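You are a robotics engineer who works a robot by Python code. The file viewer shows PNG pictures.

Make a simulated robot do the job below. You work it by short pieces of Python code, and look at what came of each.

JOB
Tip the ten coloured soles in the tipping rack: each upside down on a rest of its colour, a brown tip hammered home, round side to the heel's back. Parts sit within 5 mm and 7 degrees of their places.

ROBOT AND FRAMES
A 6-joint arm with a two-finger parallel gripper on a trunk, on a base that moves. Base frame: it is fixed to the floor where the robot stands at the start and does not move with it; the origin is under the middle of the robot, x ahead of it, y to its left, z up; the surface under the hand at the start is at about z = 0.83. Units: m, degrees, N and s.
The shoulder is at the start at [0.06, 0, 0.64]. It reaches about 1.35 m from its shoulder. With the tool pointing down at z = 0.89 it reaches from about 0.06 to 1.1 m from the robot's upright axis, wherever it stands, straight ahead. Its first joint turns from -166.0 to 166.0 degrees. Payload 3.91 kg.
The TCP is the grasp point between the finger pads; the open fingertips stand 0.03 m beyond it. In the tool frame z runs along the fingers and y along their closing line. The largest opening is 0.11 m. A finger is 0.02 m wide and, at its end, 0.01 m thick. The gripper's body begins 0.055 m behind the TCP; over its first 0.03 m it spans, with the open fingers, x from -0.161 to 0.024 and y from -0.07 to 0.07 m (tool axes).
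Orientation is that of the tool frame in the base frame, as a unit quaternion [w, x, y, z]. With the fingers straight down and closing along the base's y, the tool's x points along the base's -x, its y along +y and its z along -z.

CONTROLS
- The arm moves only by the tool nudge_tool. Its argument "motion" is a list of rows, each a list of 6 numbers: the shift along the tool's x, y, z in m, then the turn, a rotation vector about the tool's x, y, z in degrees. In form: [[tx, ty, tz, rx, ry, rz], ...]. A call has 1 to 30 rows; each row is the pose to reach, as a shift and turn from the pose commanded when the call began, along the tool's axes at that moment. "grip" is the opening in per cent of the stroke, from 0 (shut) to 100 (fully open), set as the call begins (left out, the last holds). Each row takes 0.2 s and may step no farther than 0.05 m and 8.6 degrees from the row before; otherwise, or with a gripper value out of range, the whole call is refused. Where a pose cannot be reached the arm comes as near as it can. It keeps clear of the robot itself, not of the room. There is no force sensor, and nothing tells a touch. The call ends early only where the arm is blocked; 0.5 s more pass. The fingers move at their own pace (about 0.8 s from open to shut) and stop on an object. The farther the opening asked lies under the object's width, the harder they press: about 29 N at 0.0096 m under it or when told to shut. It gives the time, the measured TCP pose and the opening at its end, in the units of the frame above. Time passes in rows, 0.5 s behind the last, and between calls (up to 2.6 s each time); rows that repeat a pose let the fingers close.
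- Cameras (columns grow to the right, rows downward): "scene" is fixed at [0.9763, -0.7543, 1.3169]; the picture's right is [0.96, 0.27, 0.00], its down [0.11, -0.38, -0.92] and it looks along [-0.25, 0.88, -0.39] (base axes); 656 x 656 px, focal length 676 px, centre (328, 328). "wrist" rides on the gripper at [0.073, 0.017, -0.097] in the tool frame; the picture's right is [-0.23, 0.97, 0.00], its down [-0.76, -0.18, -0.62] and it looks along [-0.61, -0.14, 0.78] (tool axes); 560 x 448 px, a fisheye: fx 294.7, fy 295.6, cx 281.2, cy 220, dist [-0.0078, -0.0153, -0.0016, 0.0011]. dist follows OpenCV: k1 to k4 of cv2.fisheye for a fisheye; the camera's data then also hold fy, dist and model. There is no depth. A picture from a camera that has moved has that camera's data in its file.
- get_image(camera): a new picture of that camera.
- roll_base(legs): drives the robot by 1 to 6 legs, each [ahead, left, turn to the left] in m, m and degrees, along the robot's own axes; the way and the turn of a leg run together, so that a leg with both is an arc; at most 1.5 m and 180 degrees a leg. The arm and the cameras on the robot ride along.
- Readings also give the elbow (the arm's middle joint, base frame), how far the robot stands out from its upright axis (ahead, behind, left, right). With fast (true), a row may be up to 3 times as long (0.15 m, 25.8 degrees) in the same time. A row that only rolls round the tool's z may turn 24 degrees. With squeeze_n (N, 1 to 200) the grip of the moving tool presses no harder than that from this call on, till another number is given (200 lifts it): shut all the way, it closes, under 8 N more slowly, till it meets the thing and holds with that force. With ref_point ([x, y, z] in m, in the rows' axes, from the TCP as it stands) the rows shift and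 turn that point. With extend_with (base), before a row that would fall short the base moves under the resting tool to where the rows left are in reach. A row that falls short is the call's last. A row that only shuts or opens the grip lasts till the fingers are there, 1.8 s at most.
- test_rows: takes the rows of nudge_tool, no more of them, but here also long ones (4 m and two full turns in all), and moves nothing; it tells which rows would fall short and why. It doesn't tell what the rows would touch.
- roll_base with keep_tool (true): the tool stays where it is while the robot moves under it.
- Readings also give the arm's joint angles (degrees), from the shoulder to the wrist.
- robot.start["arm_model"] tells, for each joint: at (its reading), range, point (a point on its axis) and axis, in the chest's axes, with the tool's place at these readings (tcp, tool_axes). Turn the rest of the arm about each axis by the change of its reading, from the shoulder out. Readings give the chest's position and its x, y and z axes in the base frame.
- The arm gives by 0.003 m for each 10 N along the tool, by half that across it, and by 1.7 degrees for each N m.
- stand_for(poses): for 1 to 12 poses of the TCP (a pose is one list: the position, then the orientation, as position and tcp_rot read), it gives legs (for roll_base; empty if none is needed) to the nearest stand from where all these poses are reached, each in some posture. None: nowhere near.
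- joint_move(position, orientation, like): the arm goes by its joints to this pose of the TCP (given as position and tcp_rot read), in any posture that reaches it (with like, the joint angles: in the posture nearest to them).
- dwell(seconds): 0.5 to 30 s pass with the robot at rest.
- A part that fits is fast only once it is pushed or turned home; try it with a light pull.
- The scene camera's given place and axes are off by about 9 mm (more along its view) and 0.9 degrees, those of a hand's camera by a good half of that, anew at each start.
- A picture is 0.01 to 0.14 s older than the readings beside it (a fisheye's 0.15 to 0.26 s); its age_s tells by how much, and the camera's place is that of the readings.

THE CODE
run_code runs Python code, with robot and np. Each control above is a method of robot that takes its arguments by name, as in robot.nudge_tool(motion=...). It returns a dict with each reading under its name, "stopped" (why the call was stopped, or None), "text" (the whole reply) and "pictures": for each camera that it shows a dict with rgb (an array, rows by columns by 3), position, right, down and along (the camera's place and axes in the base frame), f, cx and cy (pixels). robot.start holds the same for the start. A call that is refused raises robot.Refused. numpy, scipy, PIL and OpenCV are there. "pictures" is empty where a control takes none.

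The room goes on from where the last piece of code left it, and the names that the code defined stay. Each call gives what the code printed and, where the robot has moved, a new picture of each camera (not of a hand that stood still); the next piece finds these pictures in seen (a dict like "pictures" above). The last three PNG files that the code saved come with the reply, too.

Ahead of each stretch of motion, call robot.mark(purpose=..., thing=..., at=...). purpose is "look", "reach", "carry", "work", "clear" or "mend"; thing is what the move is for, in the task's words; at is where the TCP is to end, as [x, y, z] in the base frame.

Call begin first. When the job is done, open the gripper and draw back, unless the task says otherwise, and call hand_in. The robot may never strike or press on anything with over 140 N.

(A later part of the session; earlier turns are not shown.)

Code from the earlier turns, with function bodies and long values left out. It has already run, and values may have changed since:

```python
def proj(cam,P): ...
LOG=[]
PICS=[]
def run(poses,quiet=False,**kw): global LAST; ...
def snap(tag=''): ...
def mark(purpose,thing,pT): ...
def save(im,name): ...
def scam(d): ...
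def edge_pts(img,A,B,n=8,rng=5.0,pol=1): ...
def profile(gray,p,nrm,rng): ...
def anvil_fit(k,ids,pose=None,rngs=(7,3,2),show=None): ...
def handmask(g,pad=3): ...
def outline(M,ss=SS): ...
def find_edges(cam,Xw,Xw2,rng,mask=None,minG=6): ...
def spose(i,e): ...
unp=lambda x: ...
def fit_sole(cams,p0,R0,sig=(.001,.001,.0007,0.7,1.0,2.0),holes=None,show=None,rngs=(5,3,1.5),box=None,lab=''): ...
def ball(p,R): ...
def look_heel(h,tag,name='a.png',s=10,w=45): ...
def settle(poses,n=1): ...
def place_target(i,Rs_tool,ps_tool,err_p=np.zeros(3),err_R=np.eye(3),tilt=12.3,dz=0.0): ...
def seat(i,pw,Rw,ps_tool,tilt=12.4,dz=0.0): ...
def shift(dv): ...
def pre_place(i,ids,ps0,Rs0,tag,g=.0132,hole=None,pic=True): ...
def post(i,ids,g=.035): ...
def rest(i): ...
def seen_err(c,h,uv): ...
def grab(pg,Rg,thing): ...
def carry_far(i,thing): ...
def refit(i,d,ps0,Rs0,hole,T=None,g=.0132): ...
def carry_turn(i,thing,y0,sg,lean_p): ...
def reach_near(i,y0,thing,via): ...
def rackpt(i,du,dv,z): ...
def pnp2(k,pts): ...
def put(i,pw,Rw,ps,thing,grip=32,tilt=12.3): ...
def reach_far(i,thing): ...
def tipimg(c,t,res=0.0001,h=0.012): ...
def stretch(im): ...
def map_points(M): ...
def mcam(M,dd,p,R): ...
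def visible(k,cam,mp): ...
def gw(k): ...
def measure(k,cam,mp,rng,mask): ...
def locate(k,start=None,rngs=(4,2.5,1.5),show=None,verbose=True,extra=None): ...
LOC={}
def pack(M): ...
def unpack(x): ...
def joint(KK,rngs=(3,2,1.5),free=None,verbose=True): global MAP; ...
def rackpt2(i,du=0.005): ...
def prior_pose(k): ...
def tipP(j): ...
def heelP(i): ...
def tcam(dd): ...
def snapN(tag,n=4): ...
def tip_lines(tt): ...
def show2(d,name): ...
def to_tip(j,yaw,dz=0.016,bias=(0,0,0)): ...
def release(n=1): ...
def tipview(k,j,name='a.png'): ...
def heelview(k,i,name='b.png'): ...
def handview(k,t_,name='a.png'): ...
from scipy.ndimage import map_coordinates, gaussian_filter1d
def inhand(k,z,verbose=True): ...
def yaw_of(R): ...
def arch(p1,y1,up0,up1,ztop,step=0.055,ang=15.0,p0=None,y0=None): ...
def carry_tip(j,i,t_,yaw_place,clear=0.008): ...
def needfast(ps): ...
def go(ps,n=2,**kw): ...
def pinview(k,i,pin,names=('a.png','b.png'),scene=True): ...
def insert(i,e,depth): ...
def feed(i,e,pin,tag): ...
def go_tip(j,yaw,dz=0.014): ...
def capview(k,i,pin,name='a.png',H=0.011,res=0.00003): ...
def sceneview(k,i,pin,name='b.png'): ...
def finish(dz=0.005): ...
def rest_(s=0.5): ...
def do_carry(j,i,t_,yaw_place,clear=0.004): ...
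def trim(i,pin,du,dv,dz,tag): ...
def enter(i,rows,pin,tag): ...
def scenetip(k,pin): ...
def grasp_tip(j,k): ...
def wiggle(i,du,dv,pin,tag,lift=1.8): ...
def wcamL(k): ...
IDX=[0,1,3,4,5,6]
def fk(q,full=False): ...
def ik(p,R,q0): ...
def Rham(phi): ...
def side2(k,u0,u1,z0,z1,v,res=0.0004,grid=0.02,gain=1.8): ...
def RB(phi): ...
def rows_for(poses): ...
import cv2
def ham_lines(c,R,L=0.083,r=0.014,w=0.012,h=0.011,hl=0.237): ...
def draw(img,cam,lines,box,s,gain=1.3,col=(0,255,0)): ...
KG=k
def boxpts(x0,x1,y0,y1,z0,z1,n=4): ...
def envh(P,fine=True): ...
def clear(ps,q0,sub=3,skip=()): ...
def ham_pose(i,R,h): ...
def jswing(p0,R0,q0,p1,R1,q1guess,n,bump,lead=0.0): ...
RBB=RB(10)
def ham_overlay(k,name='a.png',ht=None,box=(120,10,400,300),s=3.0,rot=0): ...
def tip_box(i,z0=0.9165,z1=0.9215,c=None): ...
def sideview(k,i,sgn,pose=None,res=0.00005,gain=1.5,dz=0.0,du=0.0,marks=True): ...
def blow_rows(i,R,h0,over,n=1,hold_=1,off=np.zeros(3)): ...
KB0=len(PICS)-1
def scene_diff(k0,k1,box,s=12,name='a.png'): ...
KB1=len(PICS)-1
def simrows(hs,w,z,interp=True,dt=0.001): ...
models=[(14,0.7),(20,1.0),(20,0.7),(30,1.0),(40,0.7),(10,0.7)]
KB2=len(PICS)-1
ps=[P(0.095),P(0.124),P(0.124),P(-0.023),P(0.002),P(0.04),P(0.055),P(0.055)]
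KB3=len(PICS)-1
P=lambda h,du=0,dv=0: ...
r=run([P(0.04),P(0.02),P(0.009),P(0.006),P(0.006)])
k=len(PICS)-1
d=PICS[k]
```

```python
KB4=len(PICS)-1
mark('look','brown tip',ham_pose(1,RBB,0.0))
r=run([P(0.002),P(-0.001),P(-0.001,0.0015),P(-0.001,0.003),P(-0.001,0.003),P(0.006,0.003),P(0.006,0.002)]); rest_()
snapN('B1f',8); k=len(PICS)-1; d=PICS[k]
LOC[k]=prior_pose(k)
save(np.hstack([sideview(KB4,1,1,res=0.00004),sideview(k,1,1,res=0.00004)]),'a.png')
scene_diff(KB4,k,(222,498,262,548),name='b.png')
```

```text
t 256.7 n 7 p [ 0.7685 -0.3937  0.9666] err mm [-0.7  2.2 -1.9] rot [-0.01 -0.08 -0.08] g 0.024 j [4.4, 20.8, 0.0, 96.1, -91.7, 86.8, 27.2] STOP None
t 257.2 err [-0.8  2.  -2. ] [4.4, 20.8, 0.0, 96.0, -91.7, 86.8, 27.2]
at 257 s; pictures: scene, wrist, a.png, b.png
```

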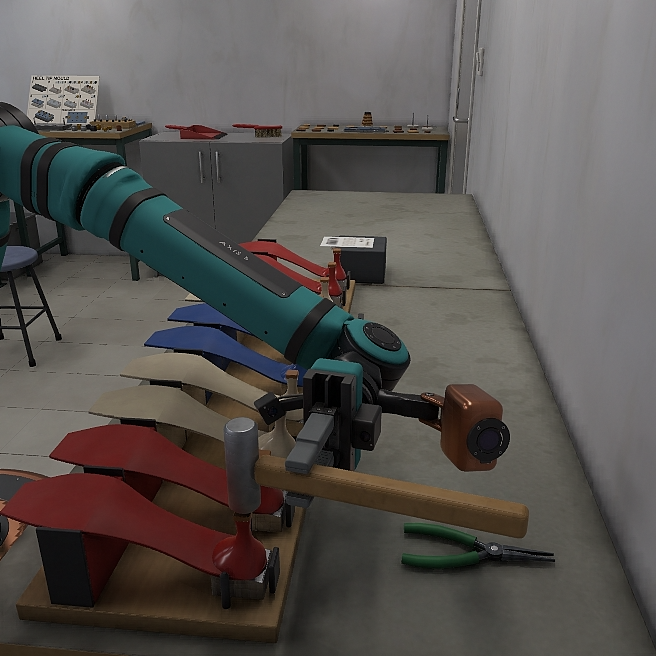

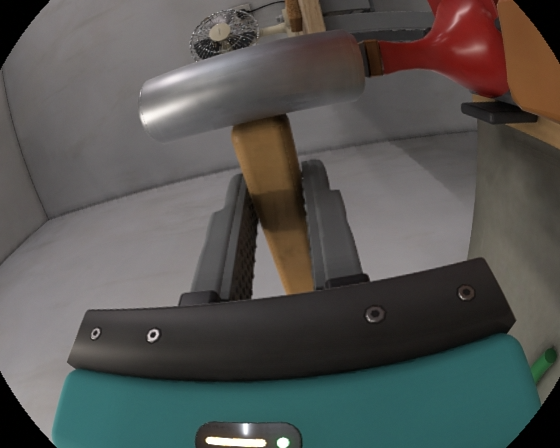

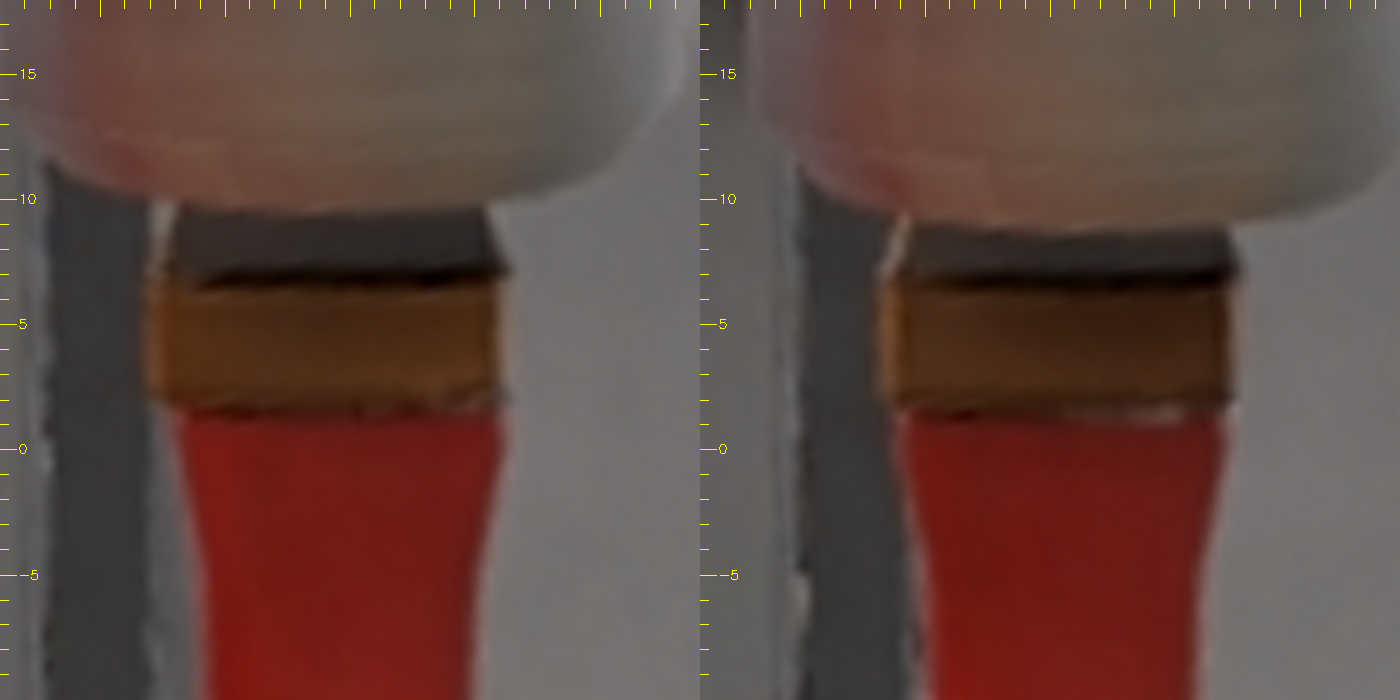

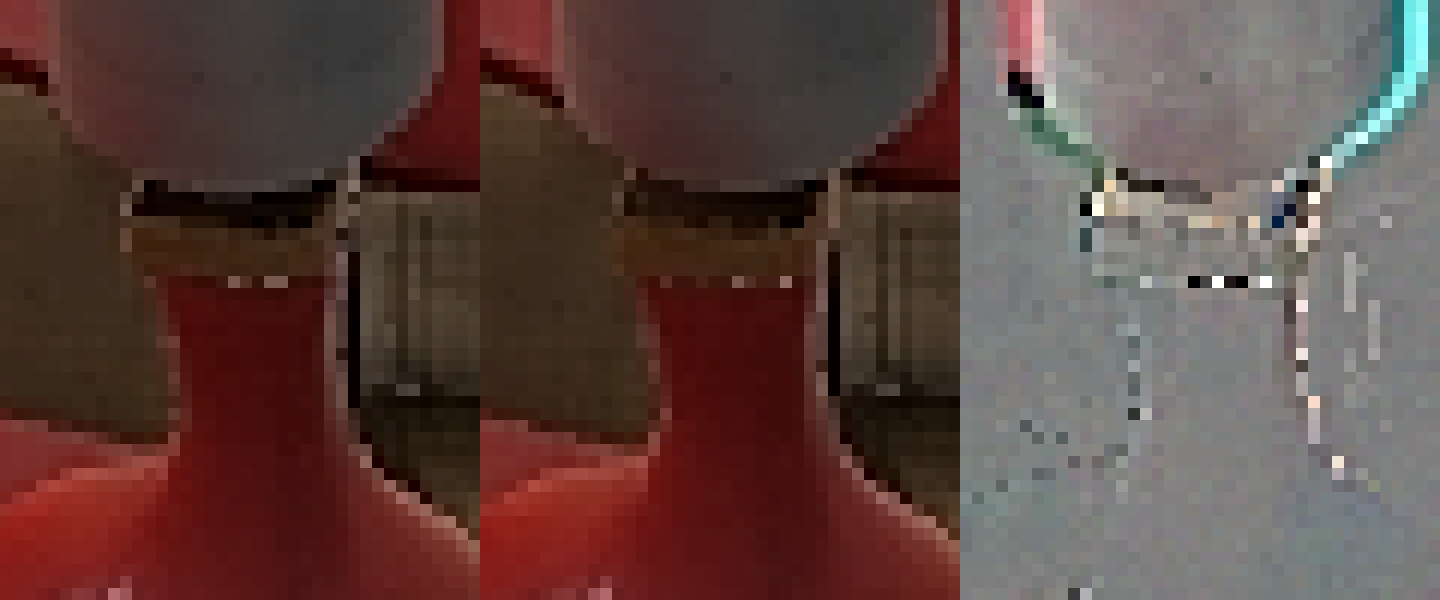

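```python
KB5=len(PICS)-1
mark('work','brown tip',ham_pose(1,RBB,0.124))
t0=LOG[-1]['t']
r=run([P(0.124)],fast=True); snap('rise'); kr=len(PICS)-1
print(r['text'][:120]); print(PICS[kr]['w']['age_s'],PICS[kr]['s']['age_s'], {n:v['age_s'] for n,v in r['pictures'].items()})
rest_(); snapN('top',4); k=len(PICS)-1; d=PICS[k]
save(np.hstack([PICS[kr]['w']['rgb'],d['w']['rgb']]),'a.png')
scene_diff(kr,k,(200,270,330,400),s=4,name='b.png')
scene_diff(KB3,k,(222,498,262,548),name='c.png')
```

```text
t 258.7 n 1 p [ 0.7667 -0.3945  1.0897] err mm [-0.5  1.3  3.2] rot [-0.01 -0.08 -0.08] g 0.024 j [4.4, 17.3, 0.0, 87.9, -91.0, 86.5, 15.4] STOP None
time_s: 258.7
position: [0.8206, -0.2647, 1.0897]
tcp_rot: [0.004, -0.005, -0.707, 0.707]
grip_width: 0.024
joint angles
0.189 0.101 {}
t 259.2 err [-0.4  1.2  3. ] [4.4, 17.3, 0.0, 87.9, -91.0, 86.5, 15.4]
at 259 s; pictures: scene, wrist, a.png, b.png, c.png
```

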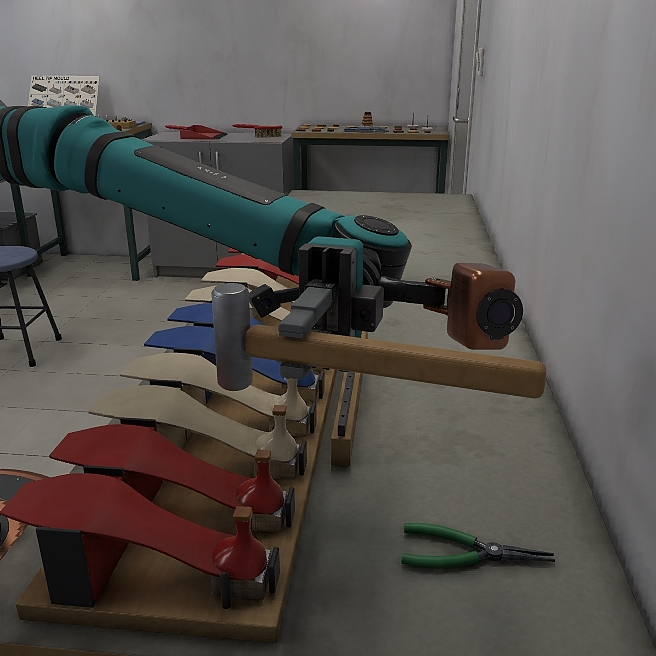

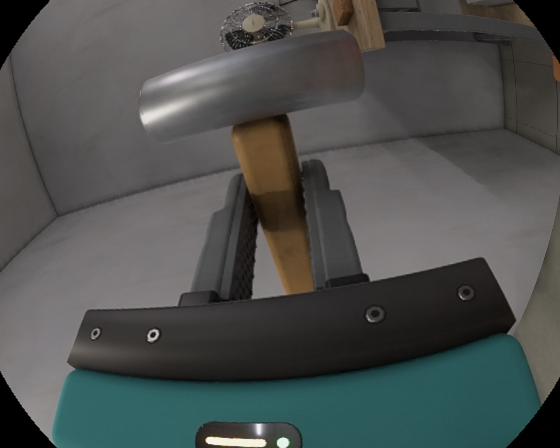

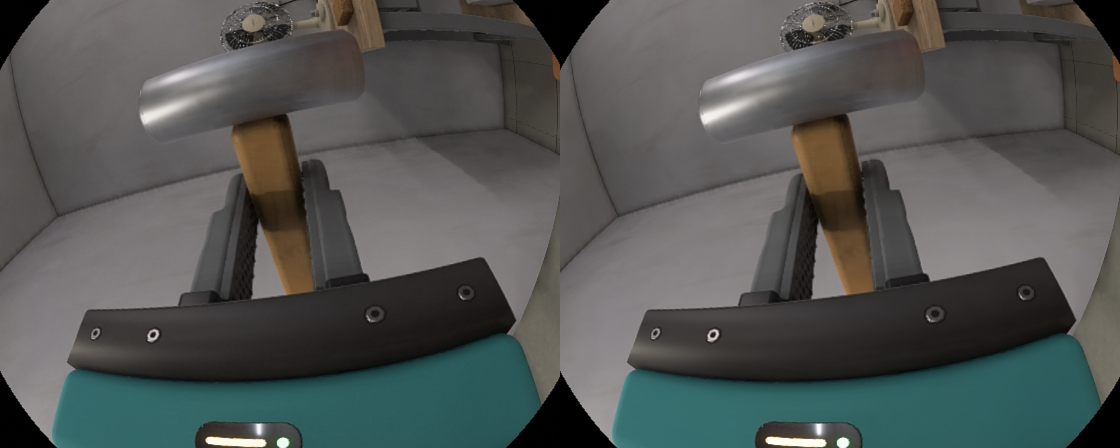

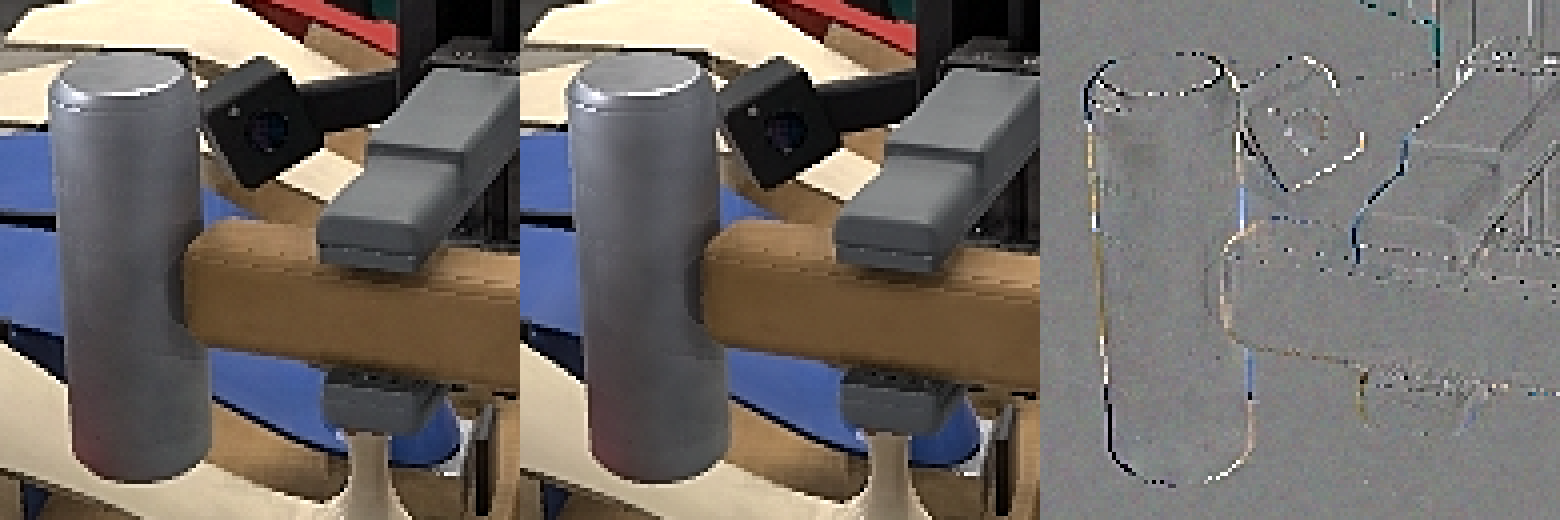

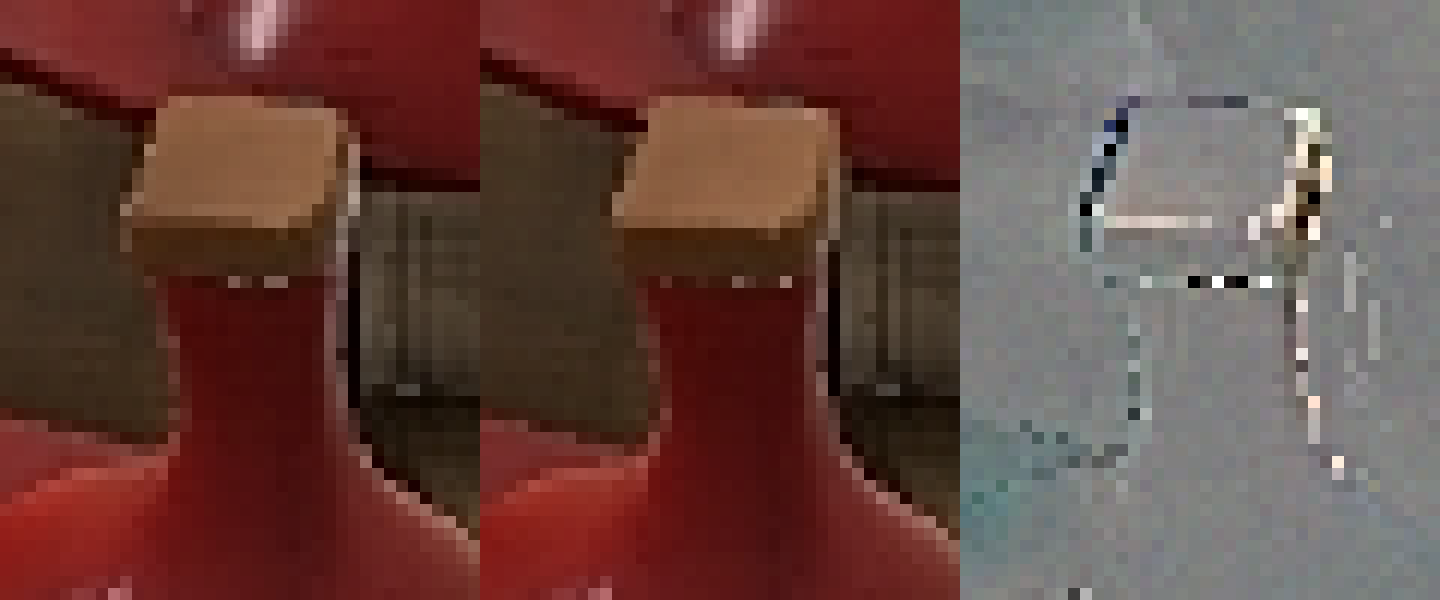

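```python
KT0=len(PICS)-1
ps=[P(-0.025),P(0.008),P(0.07),P(0.121),P(0.121),P(-0.028),P(0.008),P(0.04),P(0.055),P(0.055)]
mark('work','brown tip',ham_pose(1,RBB,0))
r=run(ps,fast=True); print(r['stopped']); rest_()
snapN('B1g',6); k=len(PICS)-1; d=PICS[k]
LOC[k]=prior_pose(k)
save(np.hstack([sideview(KB0,1,1),sideview(KB3,1,1),sideview(k,1,1)]),'a.png')
scene_diff(KT0,k,(222,498,262,548),name='b.png')
ham_overlay(k,'c.png')
```

```text
t 261.6 n 10 p [ 0.7723 -0.3951  1.0194] err mm [5.1 0.7 1.9] rot [-0.01 -0.08 -0.08] g 0.024 j [4.5, 19.4, 0.0, 92.4, -91.4, 86.6, 22.1] STOP None
None
t 262.1 err [5.  0.7 2. ] [4.5, 19.4, 0.0, 92.4, -91.4, 86.6, 22.1]
at 262 s; pictures: scene, wrist, a.png, b.png, c.png
```

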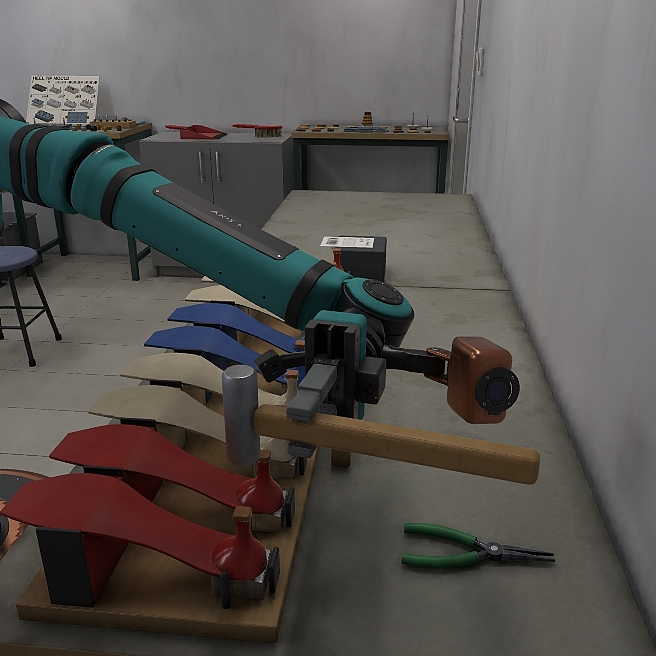

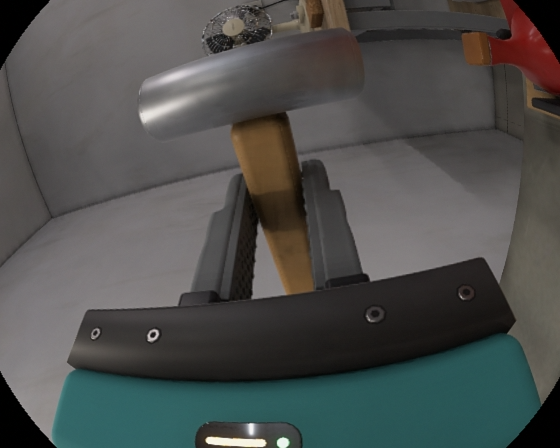

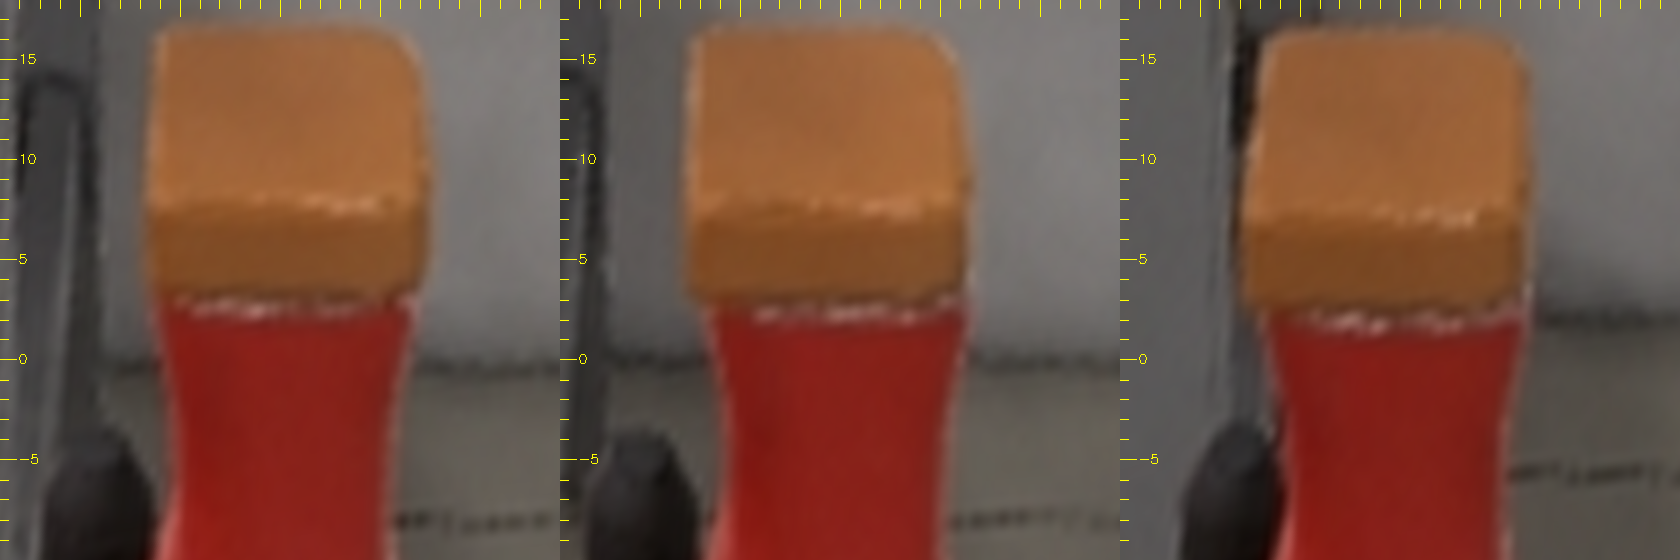

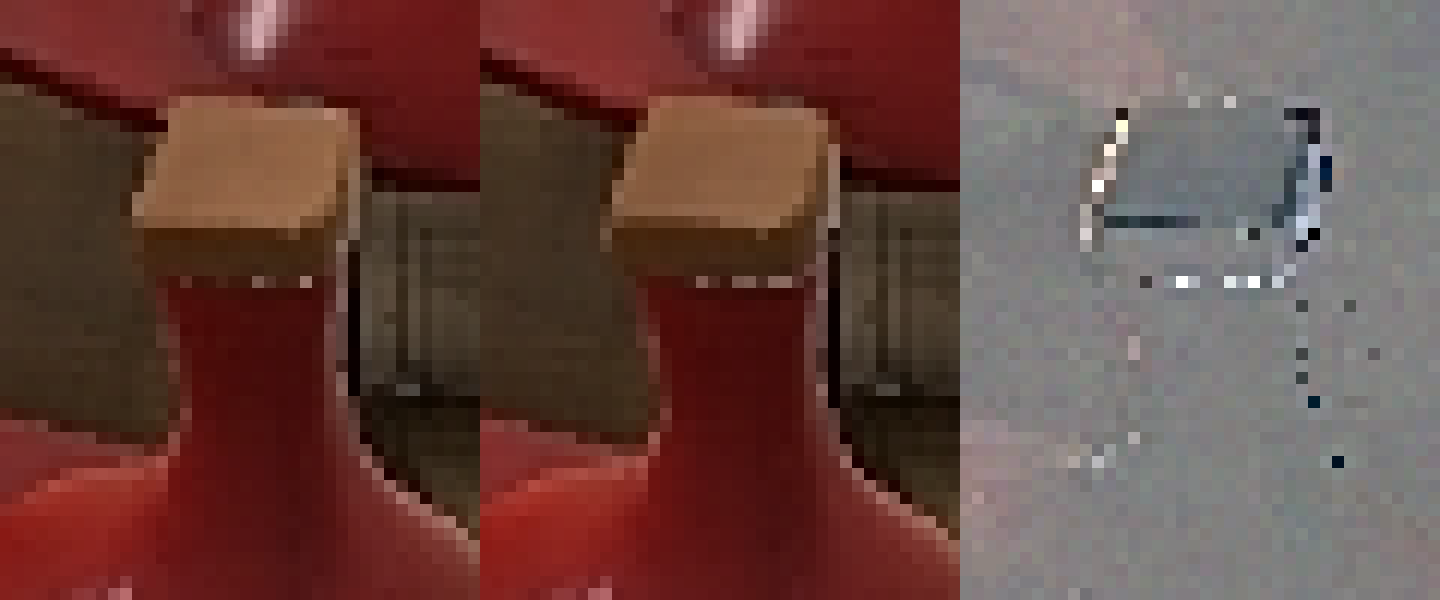

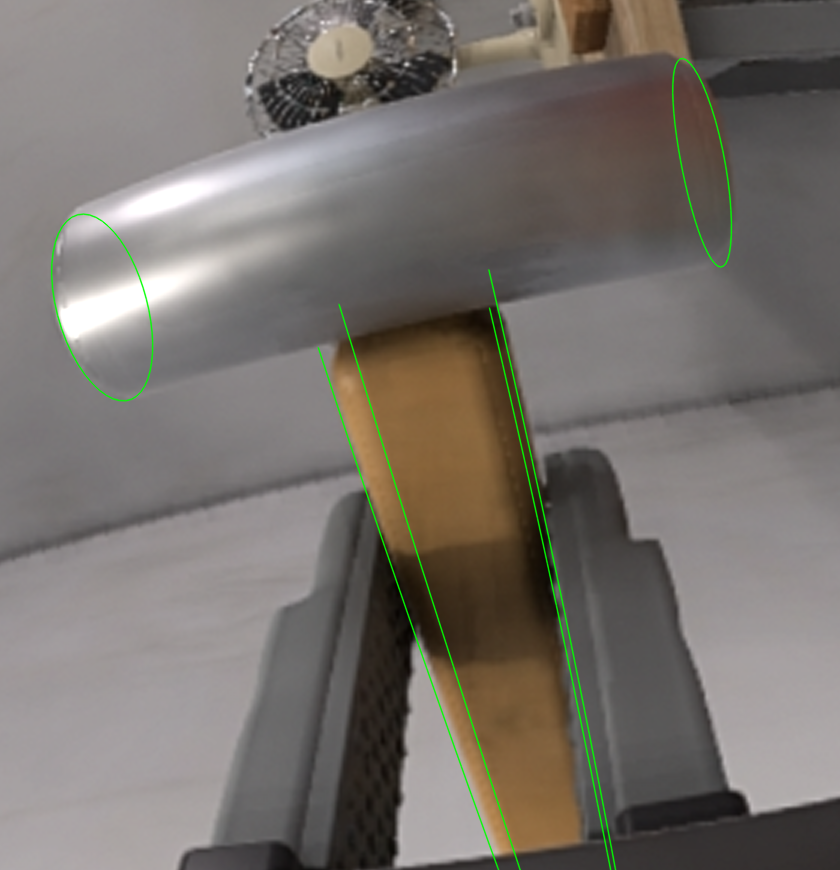

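```python
KB6=len(PICS)-1
ks=[KB0,KB1,KB2,KB3,KT0,KB6]
box=(228,501,256,527)
x0,y0,x1,y1=box
ims=[]
for kk in ks:
    a=PICS[kk]['s']['rgb'].astype(float)
    A=a[y0:y1,x0:x1]; A=A*60/A[7:13,10:20,1].mean()
    ims.append(A)
row=np.hstack([cv2.resize(np.clip(A*1.8,0,255).astype(np.uint8),None,fx=10,fy=10,interpolation=cv2.INTER_NEAREST) for A in ims])
dif=np.hstack([cv2.resize(np.clip(128+(A-ims[-1])*4,0,255).astype(np.uint8),None,fx=10,fy=10,interpolation=cv2.INTER_NEAREST) for A in ims])
save(np.vstack([row,dif]),'a.png')
```

```text
at 262 s; pictures: a.png
```

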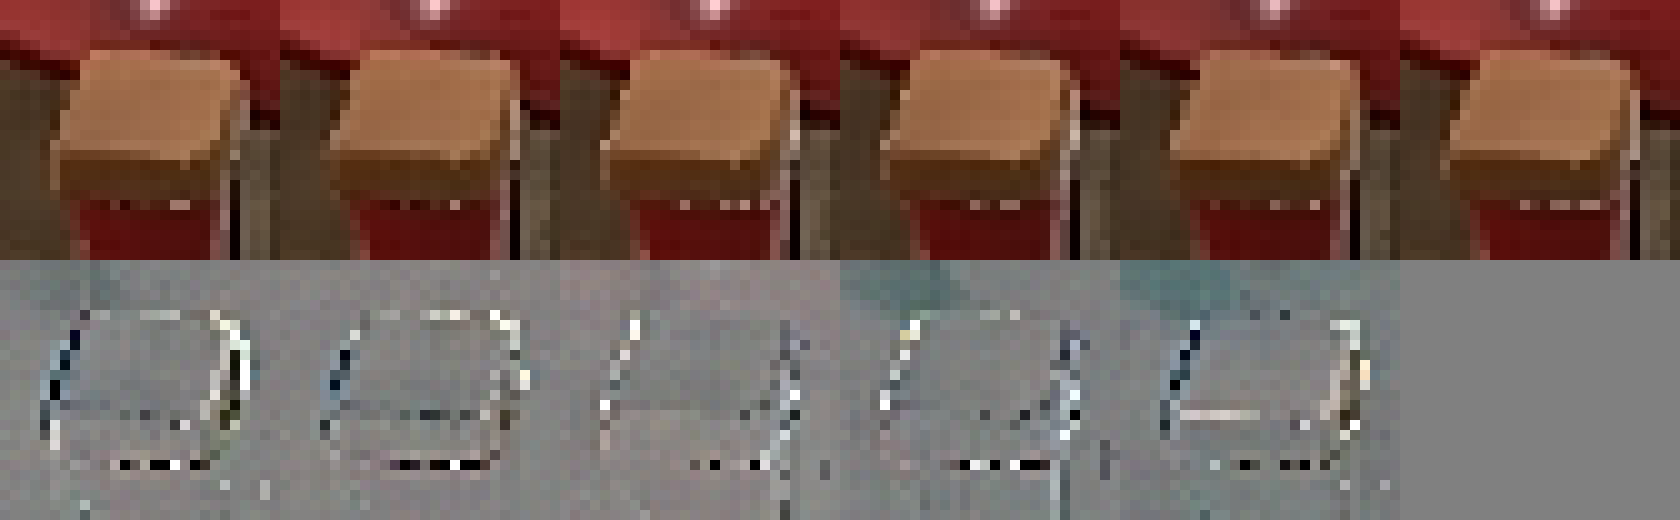

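```python
HT=np.array([0.0545,0.0,0.0187])
mark('look','brown tip',ham_pose(1,RBB,0.0))
r=run([P(0.04),P(0.018),P(0.006),P(0.001),P(-0.0015),P(-0.0015,0.002),P(-0.0015,0.004),P(-0.0015,0.004),P(0.008,0.004),P(0.03,0.001),P(0.05),P(0.055),P(0.055)]); rest_()
snapN('B1h',6); k=len(PICS)-1; d=PICS[k]; KB7=k
LOC[k]=prior_pose(k)
save(np.hstack([sideview(KB6,1,1),sideview(k,1,1)]),'a.png')
scene_diff(KB6,k,(222,498,262,548),name='b.png')
```

```text
t 264.8 n 13 p [ 0.7668 -0.3953  1.0164] err mm [-0.9  0.6 -1.1] rot [-0.01 -0.08 -0.08] g 0.024 j [4.5, 19.1, 0.0, 93.1, -91.4, 86.6, 22.5] STOP None
t 265.3 err [-1.   0.6 -1. ] [4.5, 19.1, 0.0, 93.2, -91.5, 86.6, 22.5]
at 265 s; pictures: scene, wrist, a.png, b.png
```

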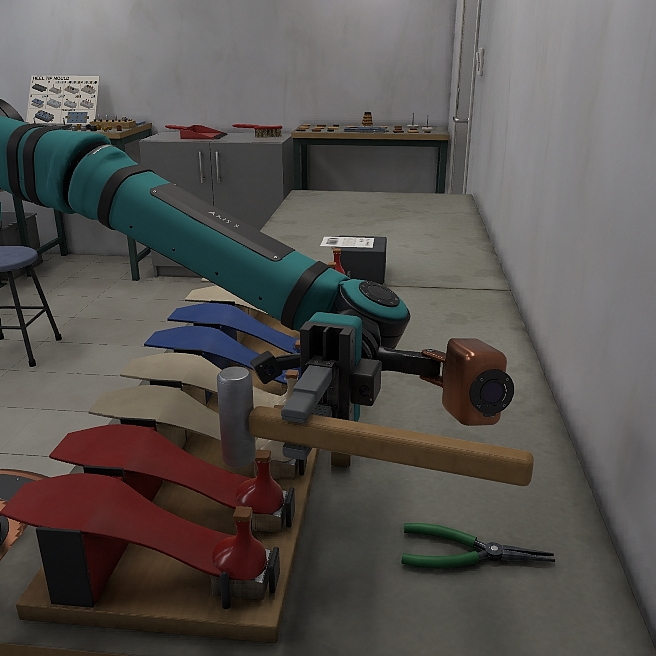

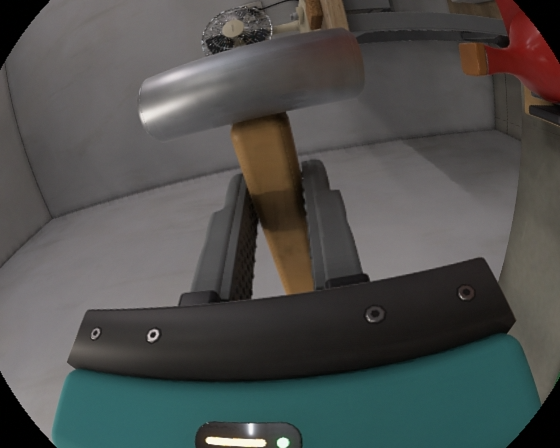

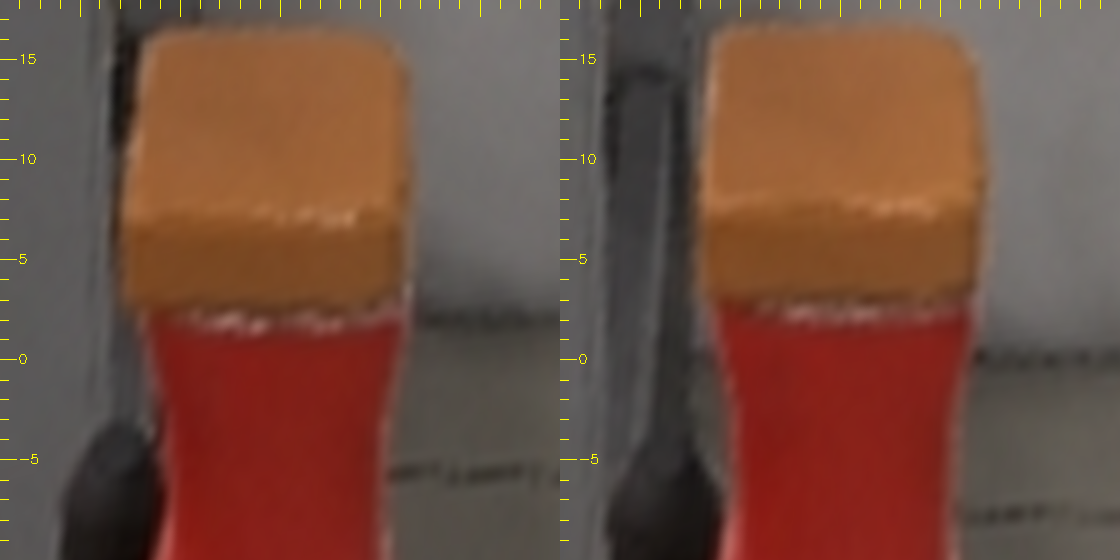

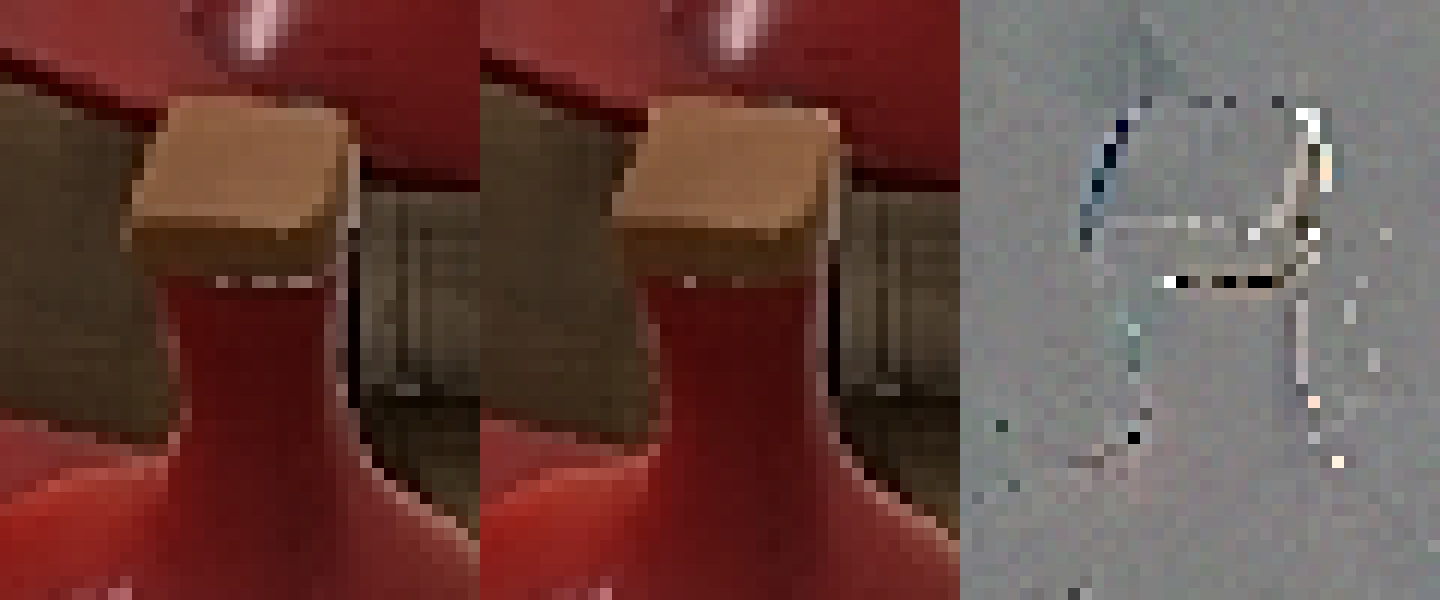

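```python
mark('work','brown tip',ham_pose(1,RBB,0))
r=run([P(0.10),P(0.134),P(0.134),P(-0.014),P(-0.014)],fast=True); print(r['stopped']); 
snapN('B1press',3); k=len(PICS)-1; d=PICS[k]
LOC[k]=prior_pose(k)
ham_overlay(k,'a.png',box=(120,0,460,300),s=2.6)
save(draw(d['s']['rgb'],scam(d),[],(190,380,560,600),3.6,gain=1.5),'b.png')
```

```text
t 266.6 n 5 p [ 0.7743 -0.3965  0.9512] err mm [ 6.6 -0.5  2.7] rot [-1.31  1.95  0.57] g 0.0279 j [4.5, 22.0, 0.0, 96.8, -93.5, 86.9, 27.5] STOP None
None
at 267 s; pictures: scene, wrist, a.png, b.png
```

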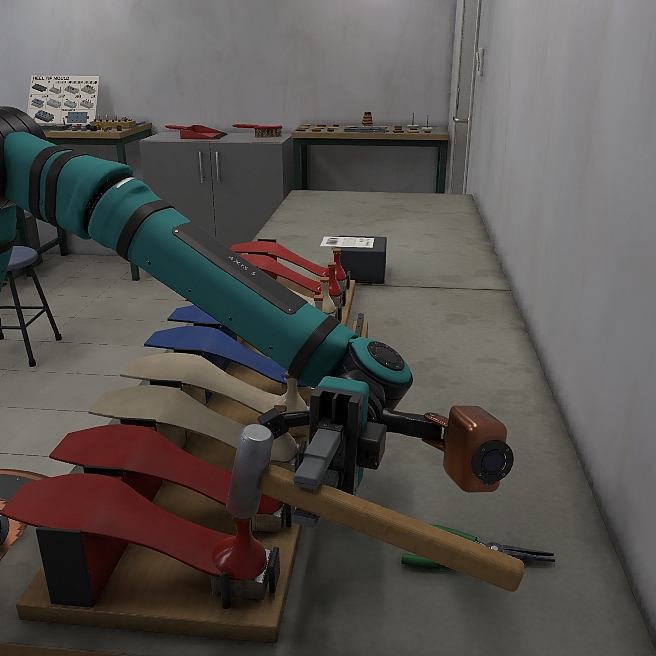

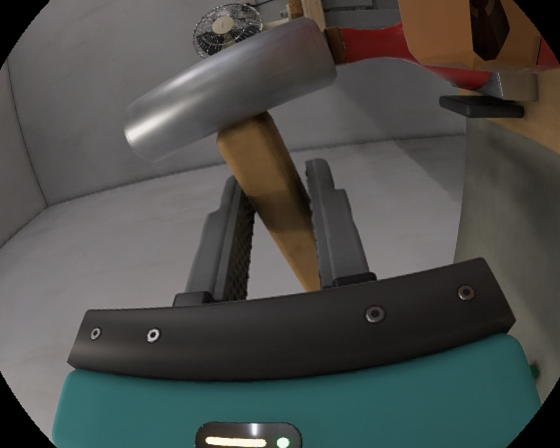

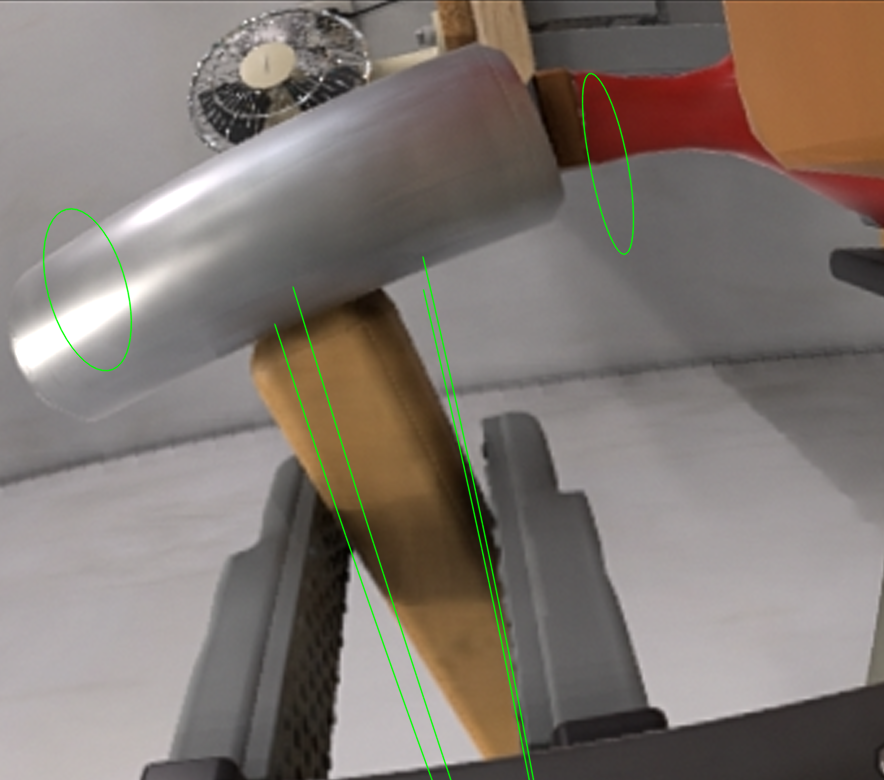

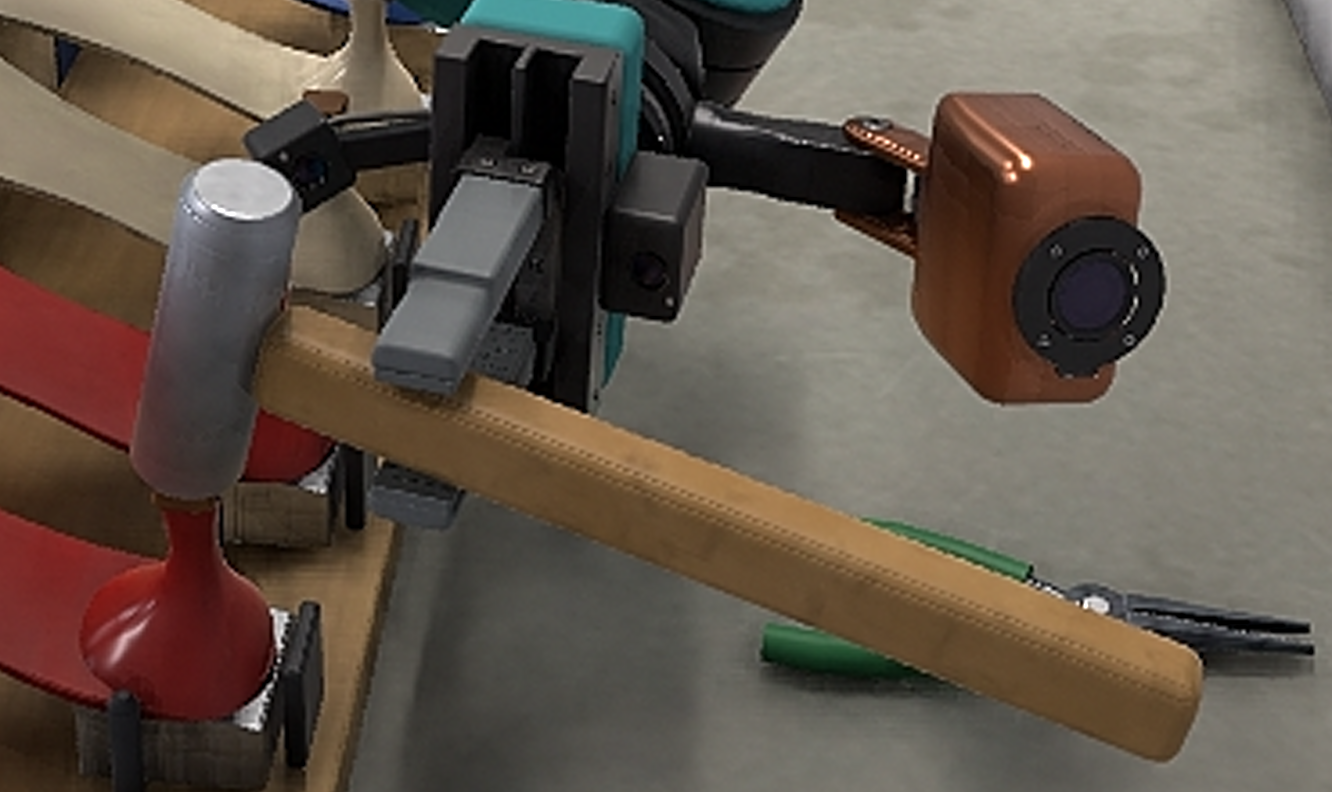

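```python
KP=len(PICS)-1
save(draw(d['w']['rgb'],wcamL(k),[],(305,10,385,90),11,gain=2.0),'a.png')
save(draw(PICS[KB4]['w']['rgb'],wcamL(k),[],(345,22,425,102),11,gain=2.0),'b.png')
mark('work','brown tip',ham_pose(1,RBB,0.055))
r=run([P(-0.004),P(0.012),P(0.04),P(0.055),P(0.055)]); rest_()
snapN('B1i',6); k=len(PICS)-1; d=PICS[k]; KB8=k
LOC[k]=prior_pose(k)
scene_diff(KB7,k,(222,498,262,548),name='c.png')
```

```text
t 268.0 n 5 p [ 0.7711 -0.3955  1.014 ] err mm [ 3.4  0.4 -3.5] rot [-0.08  0.01 -0.16] g 0.0237 j [4.5, 19.4, 0.0, 92.9, -91.4, 86.6, 22.5] STOP None
t 268.5 err [ 3.2  0.7 -3. ] [4.5, 19.4, 0.0, 92.9, -91.4, 86.6, 22.5]
at 269 s; pictures: scene, wrist, a.png, b.png, c.png
```

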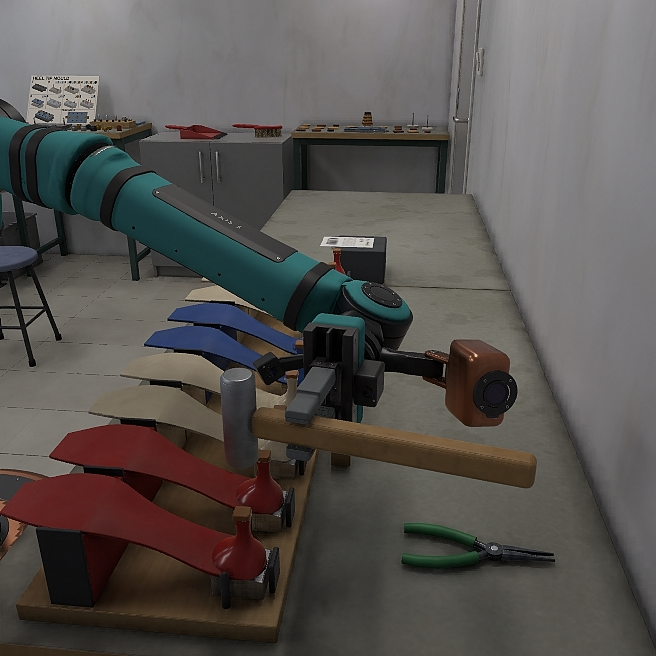

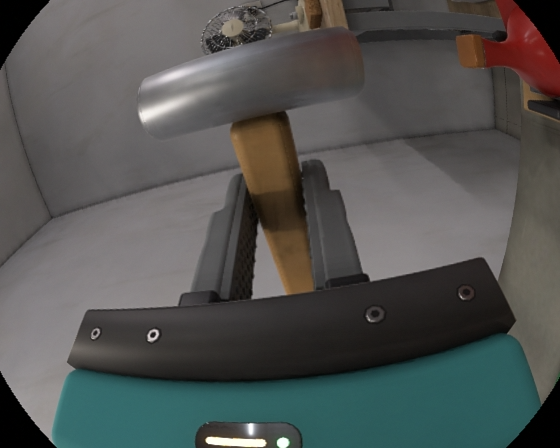

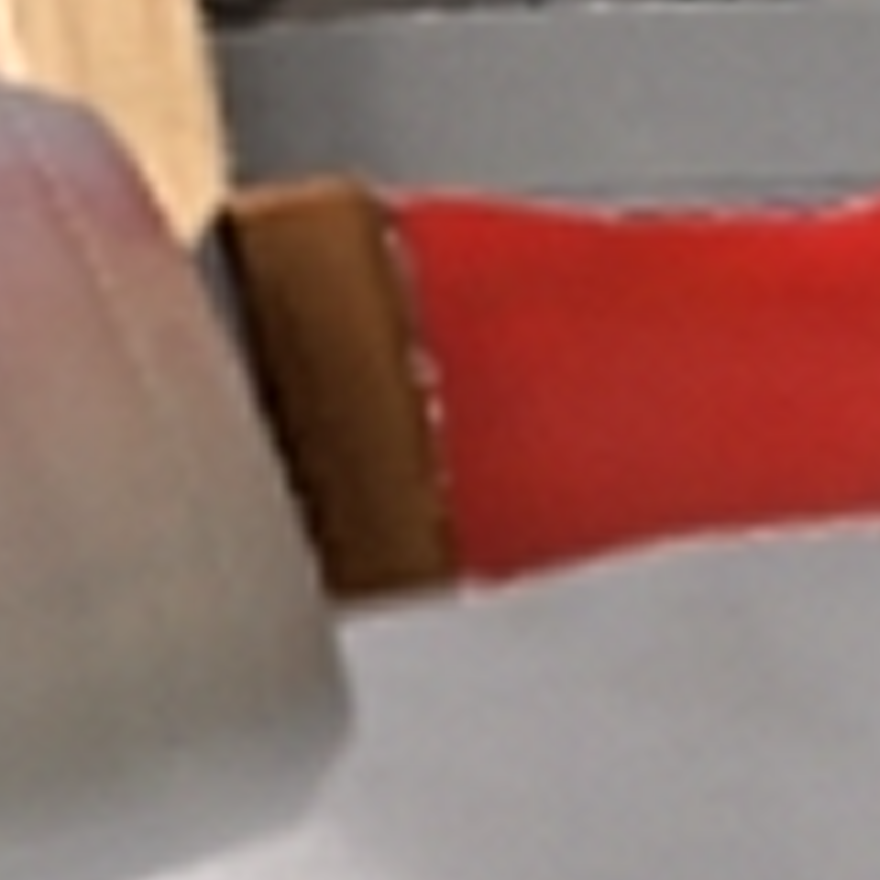

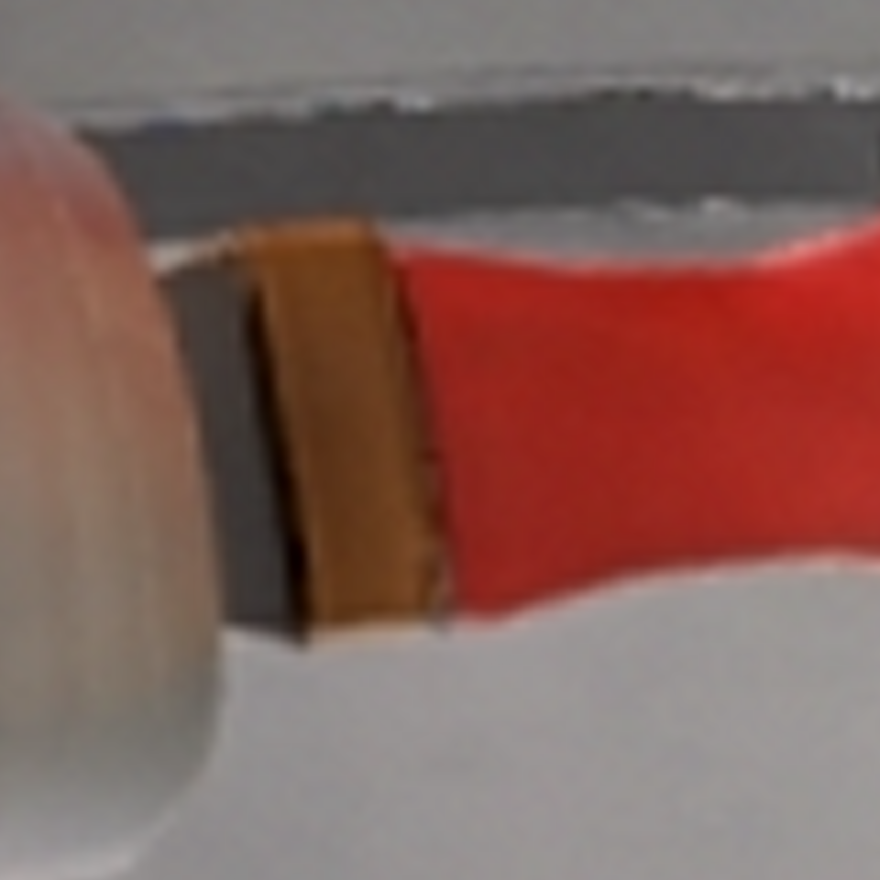

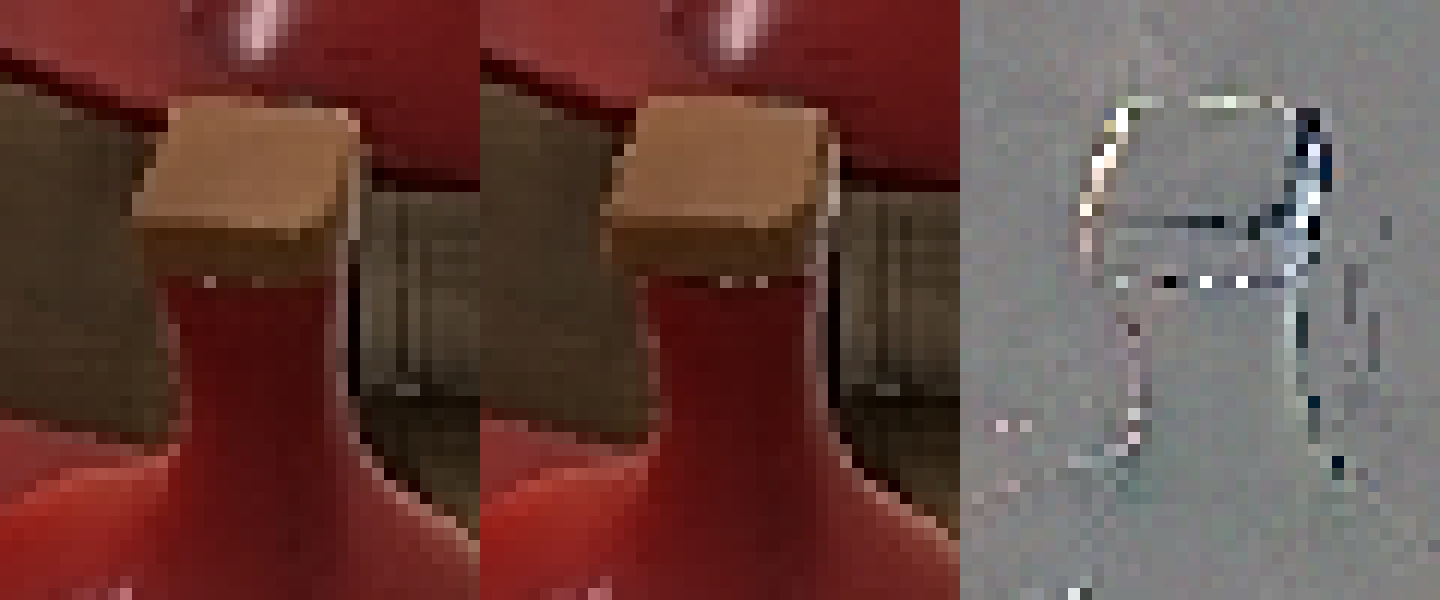

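```python
def fit_head(k,verbose=True):
    """head offset along tool x from the head's two long outlines in the wrist picture"""
    d=PICS[k]; c=tcam(d); g=d['w']['rgb'].astype(float)
    f=(g[...,0]-g[...,2])/(g[...,0]+g[...,2]+10)
    xs=np.linspace(0.025,0.07,181); prof=np.zeros(len(xs))
    for y in np.linspace(-0.005,0.005,7):
        q=proj(c,np.array([[x,y,0.010] for x in xs])); prof+=map_coordinates(f,[q[:,1],q[:,0]],order=1)
    gr=gaussian_filter1d(prof,3,order=1,mode='nearest')
    return xs[np.argmin(gr)]
print([round(fit_head(kk)*1e3,2) for kk in (KG,KB0,KB1,KB2,KB3,KB6,KB7,KB8)])
def HP(i,R,h,f=0.0,j=None):
    p=ham_pose(i,R,h)
    if j is not None: p=p+(ham_pose(j,R,h)-p)*f
    return (p,R)
def blows(i,R,n=3):
    ps=[]
    for b in range(n):
        if b: ps+=[HP(i,R,0.06),HP(i,R,0.131)]
        ps+=[HP(i,R,0.131),HP(i,R,-0.017),HP(i,R,-0.012)]
    return ps
def over_to(i,j,R):
    return [HP(i,R,0.04),HP(i,R,0.095,0.25,j),HP(i,R,0.124,0.75,j),HP(j,R,0.131)]
HT=np.array([0.055,0,0.0187])
ps=[HP(1,RBB,0.085,0.2,2),HP(1,RBB,0.12,0.72,2),HP(2,RBB,0.131)]+blows(2,RBB)+over_to(2,3,RBB)
print(len(ps)); Q=clear(ps,np.array(LOG[-1]['j'])[IDX],skip=('head',),sub=1)
ham_overlay(KB8,'a.png')
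```

```text
[np.float64(39.25), np.float64(39.5), np.float64(39.5), np.float64(40.25), np.float64(41.5), np.float64(42.25), np.float64(42.25), np.float64(42.5)]
20
{'handle': (33, 126), 'fingers': (95, 288), 'palm': (9, 246), 'cam': (5, 340), 'box': (80, 119), 'wrist': (11, 213), 'forearm': (29, 271)}
q min [-10.  16.  89. -91.  88.  16.] max [  3.  21.  99. -87. 100.  30.] max step [ 3.6  4.4  9.9  1.1  3.5 14.3]
at 269 s; pictures: a.png
```

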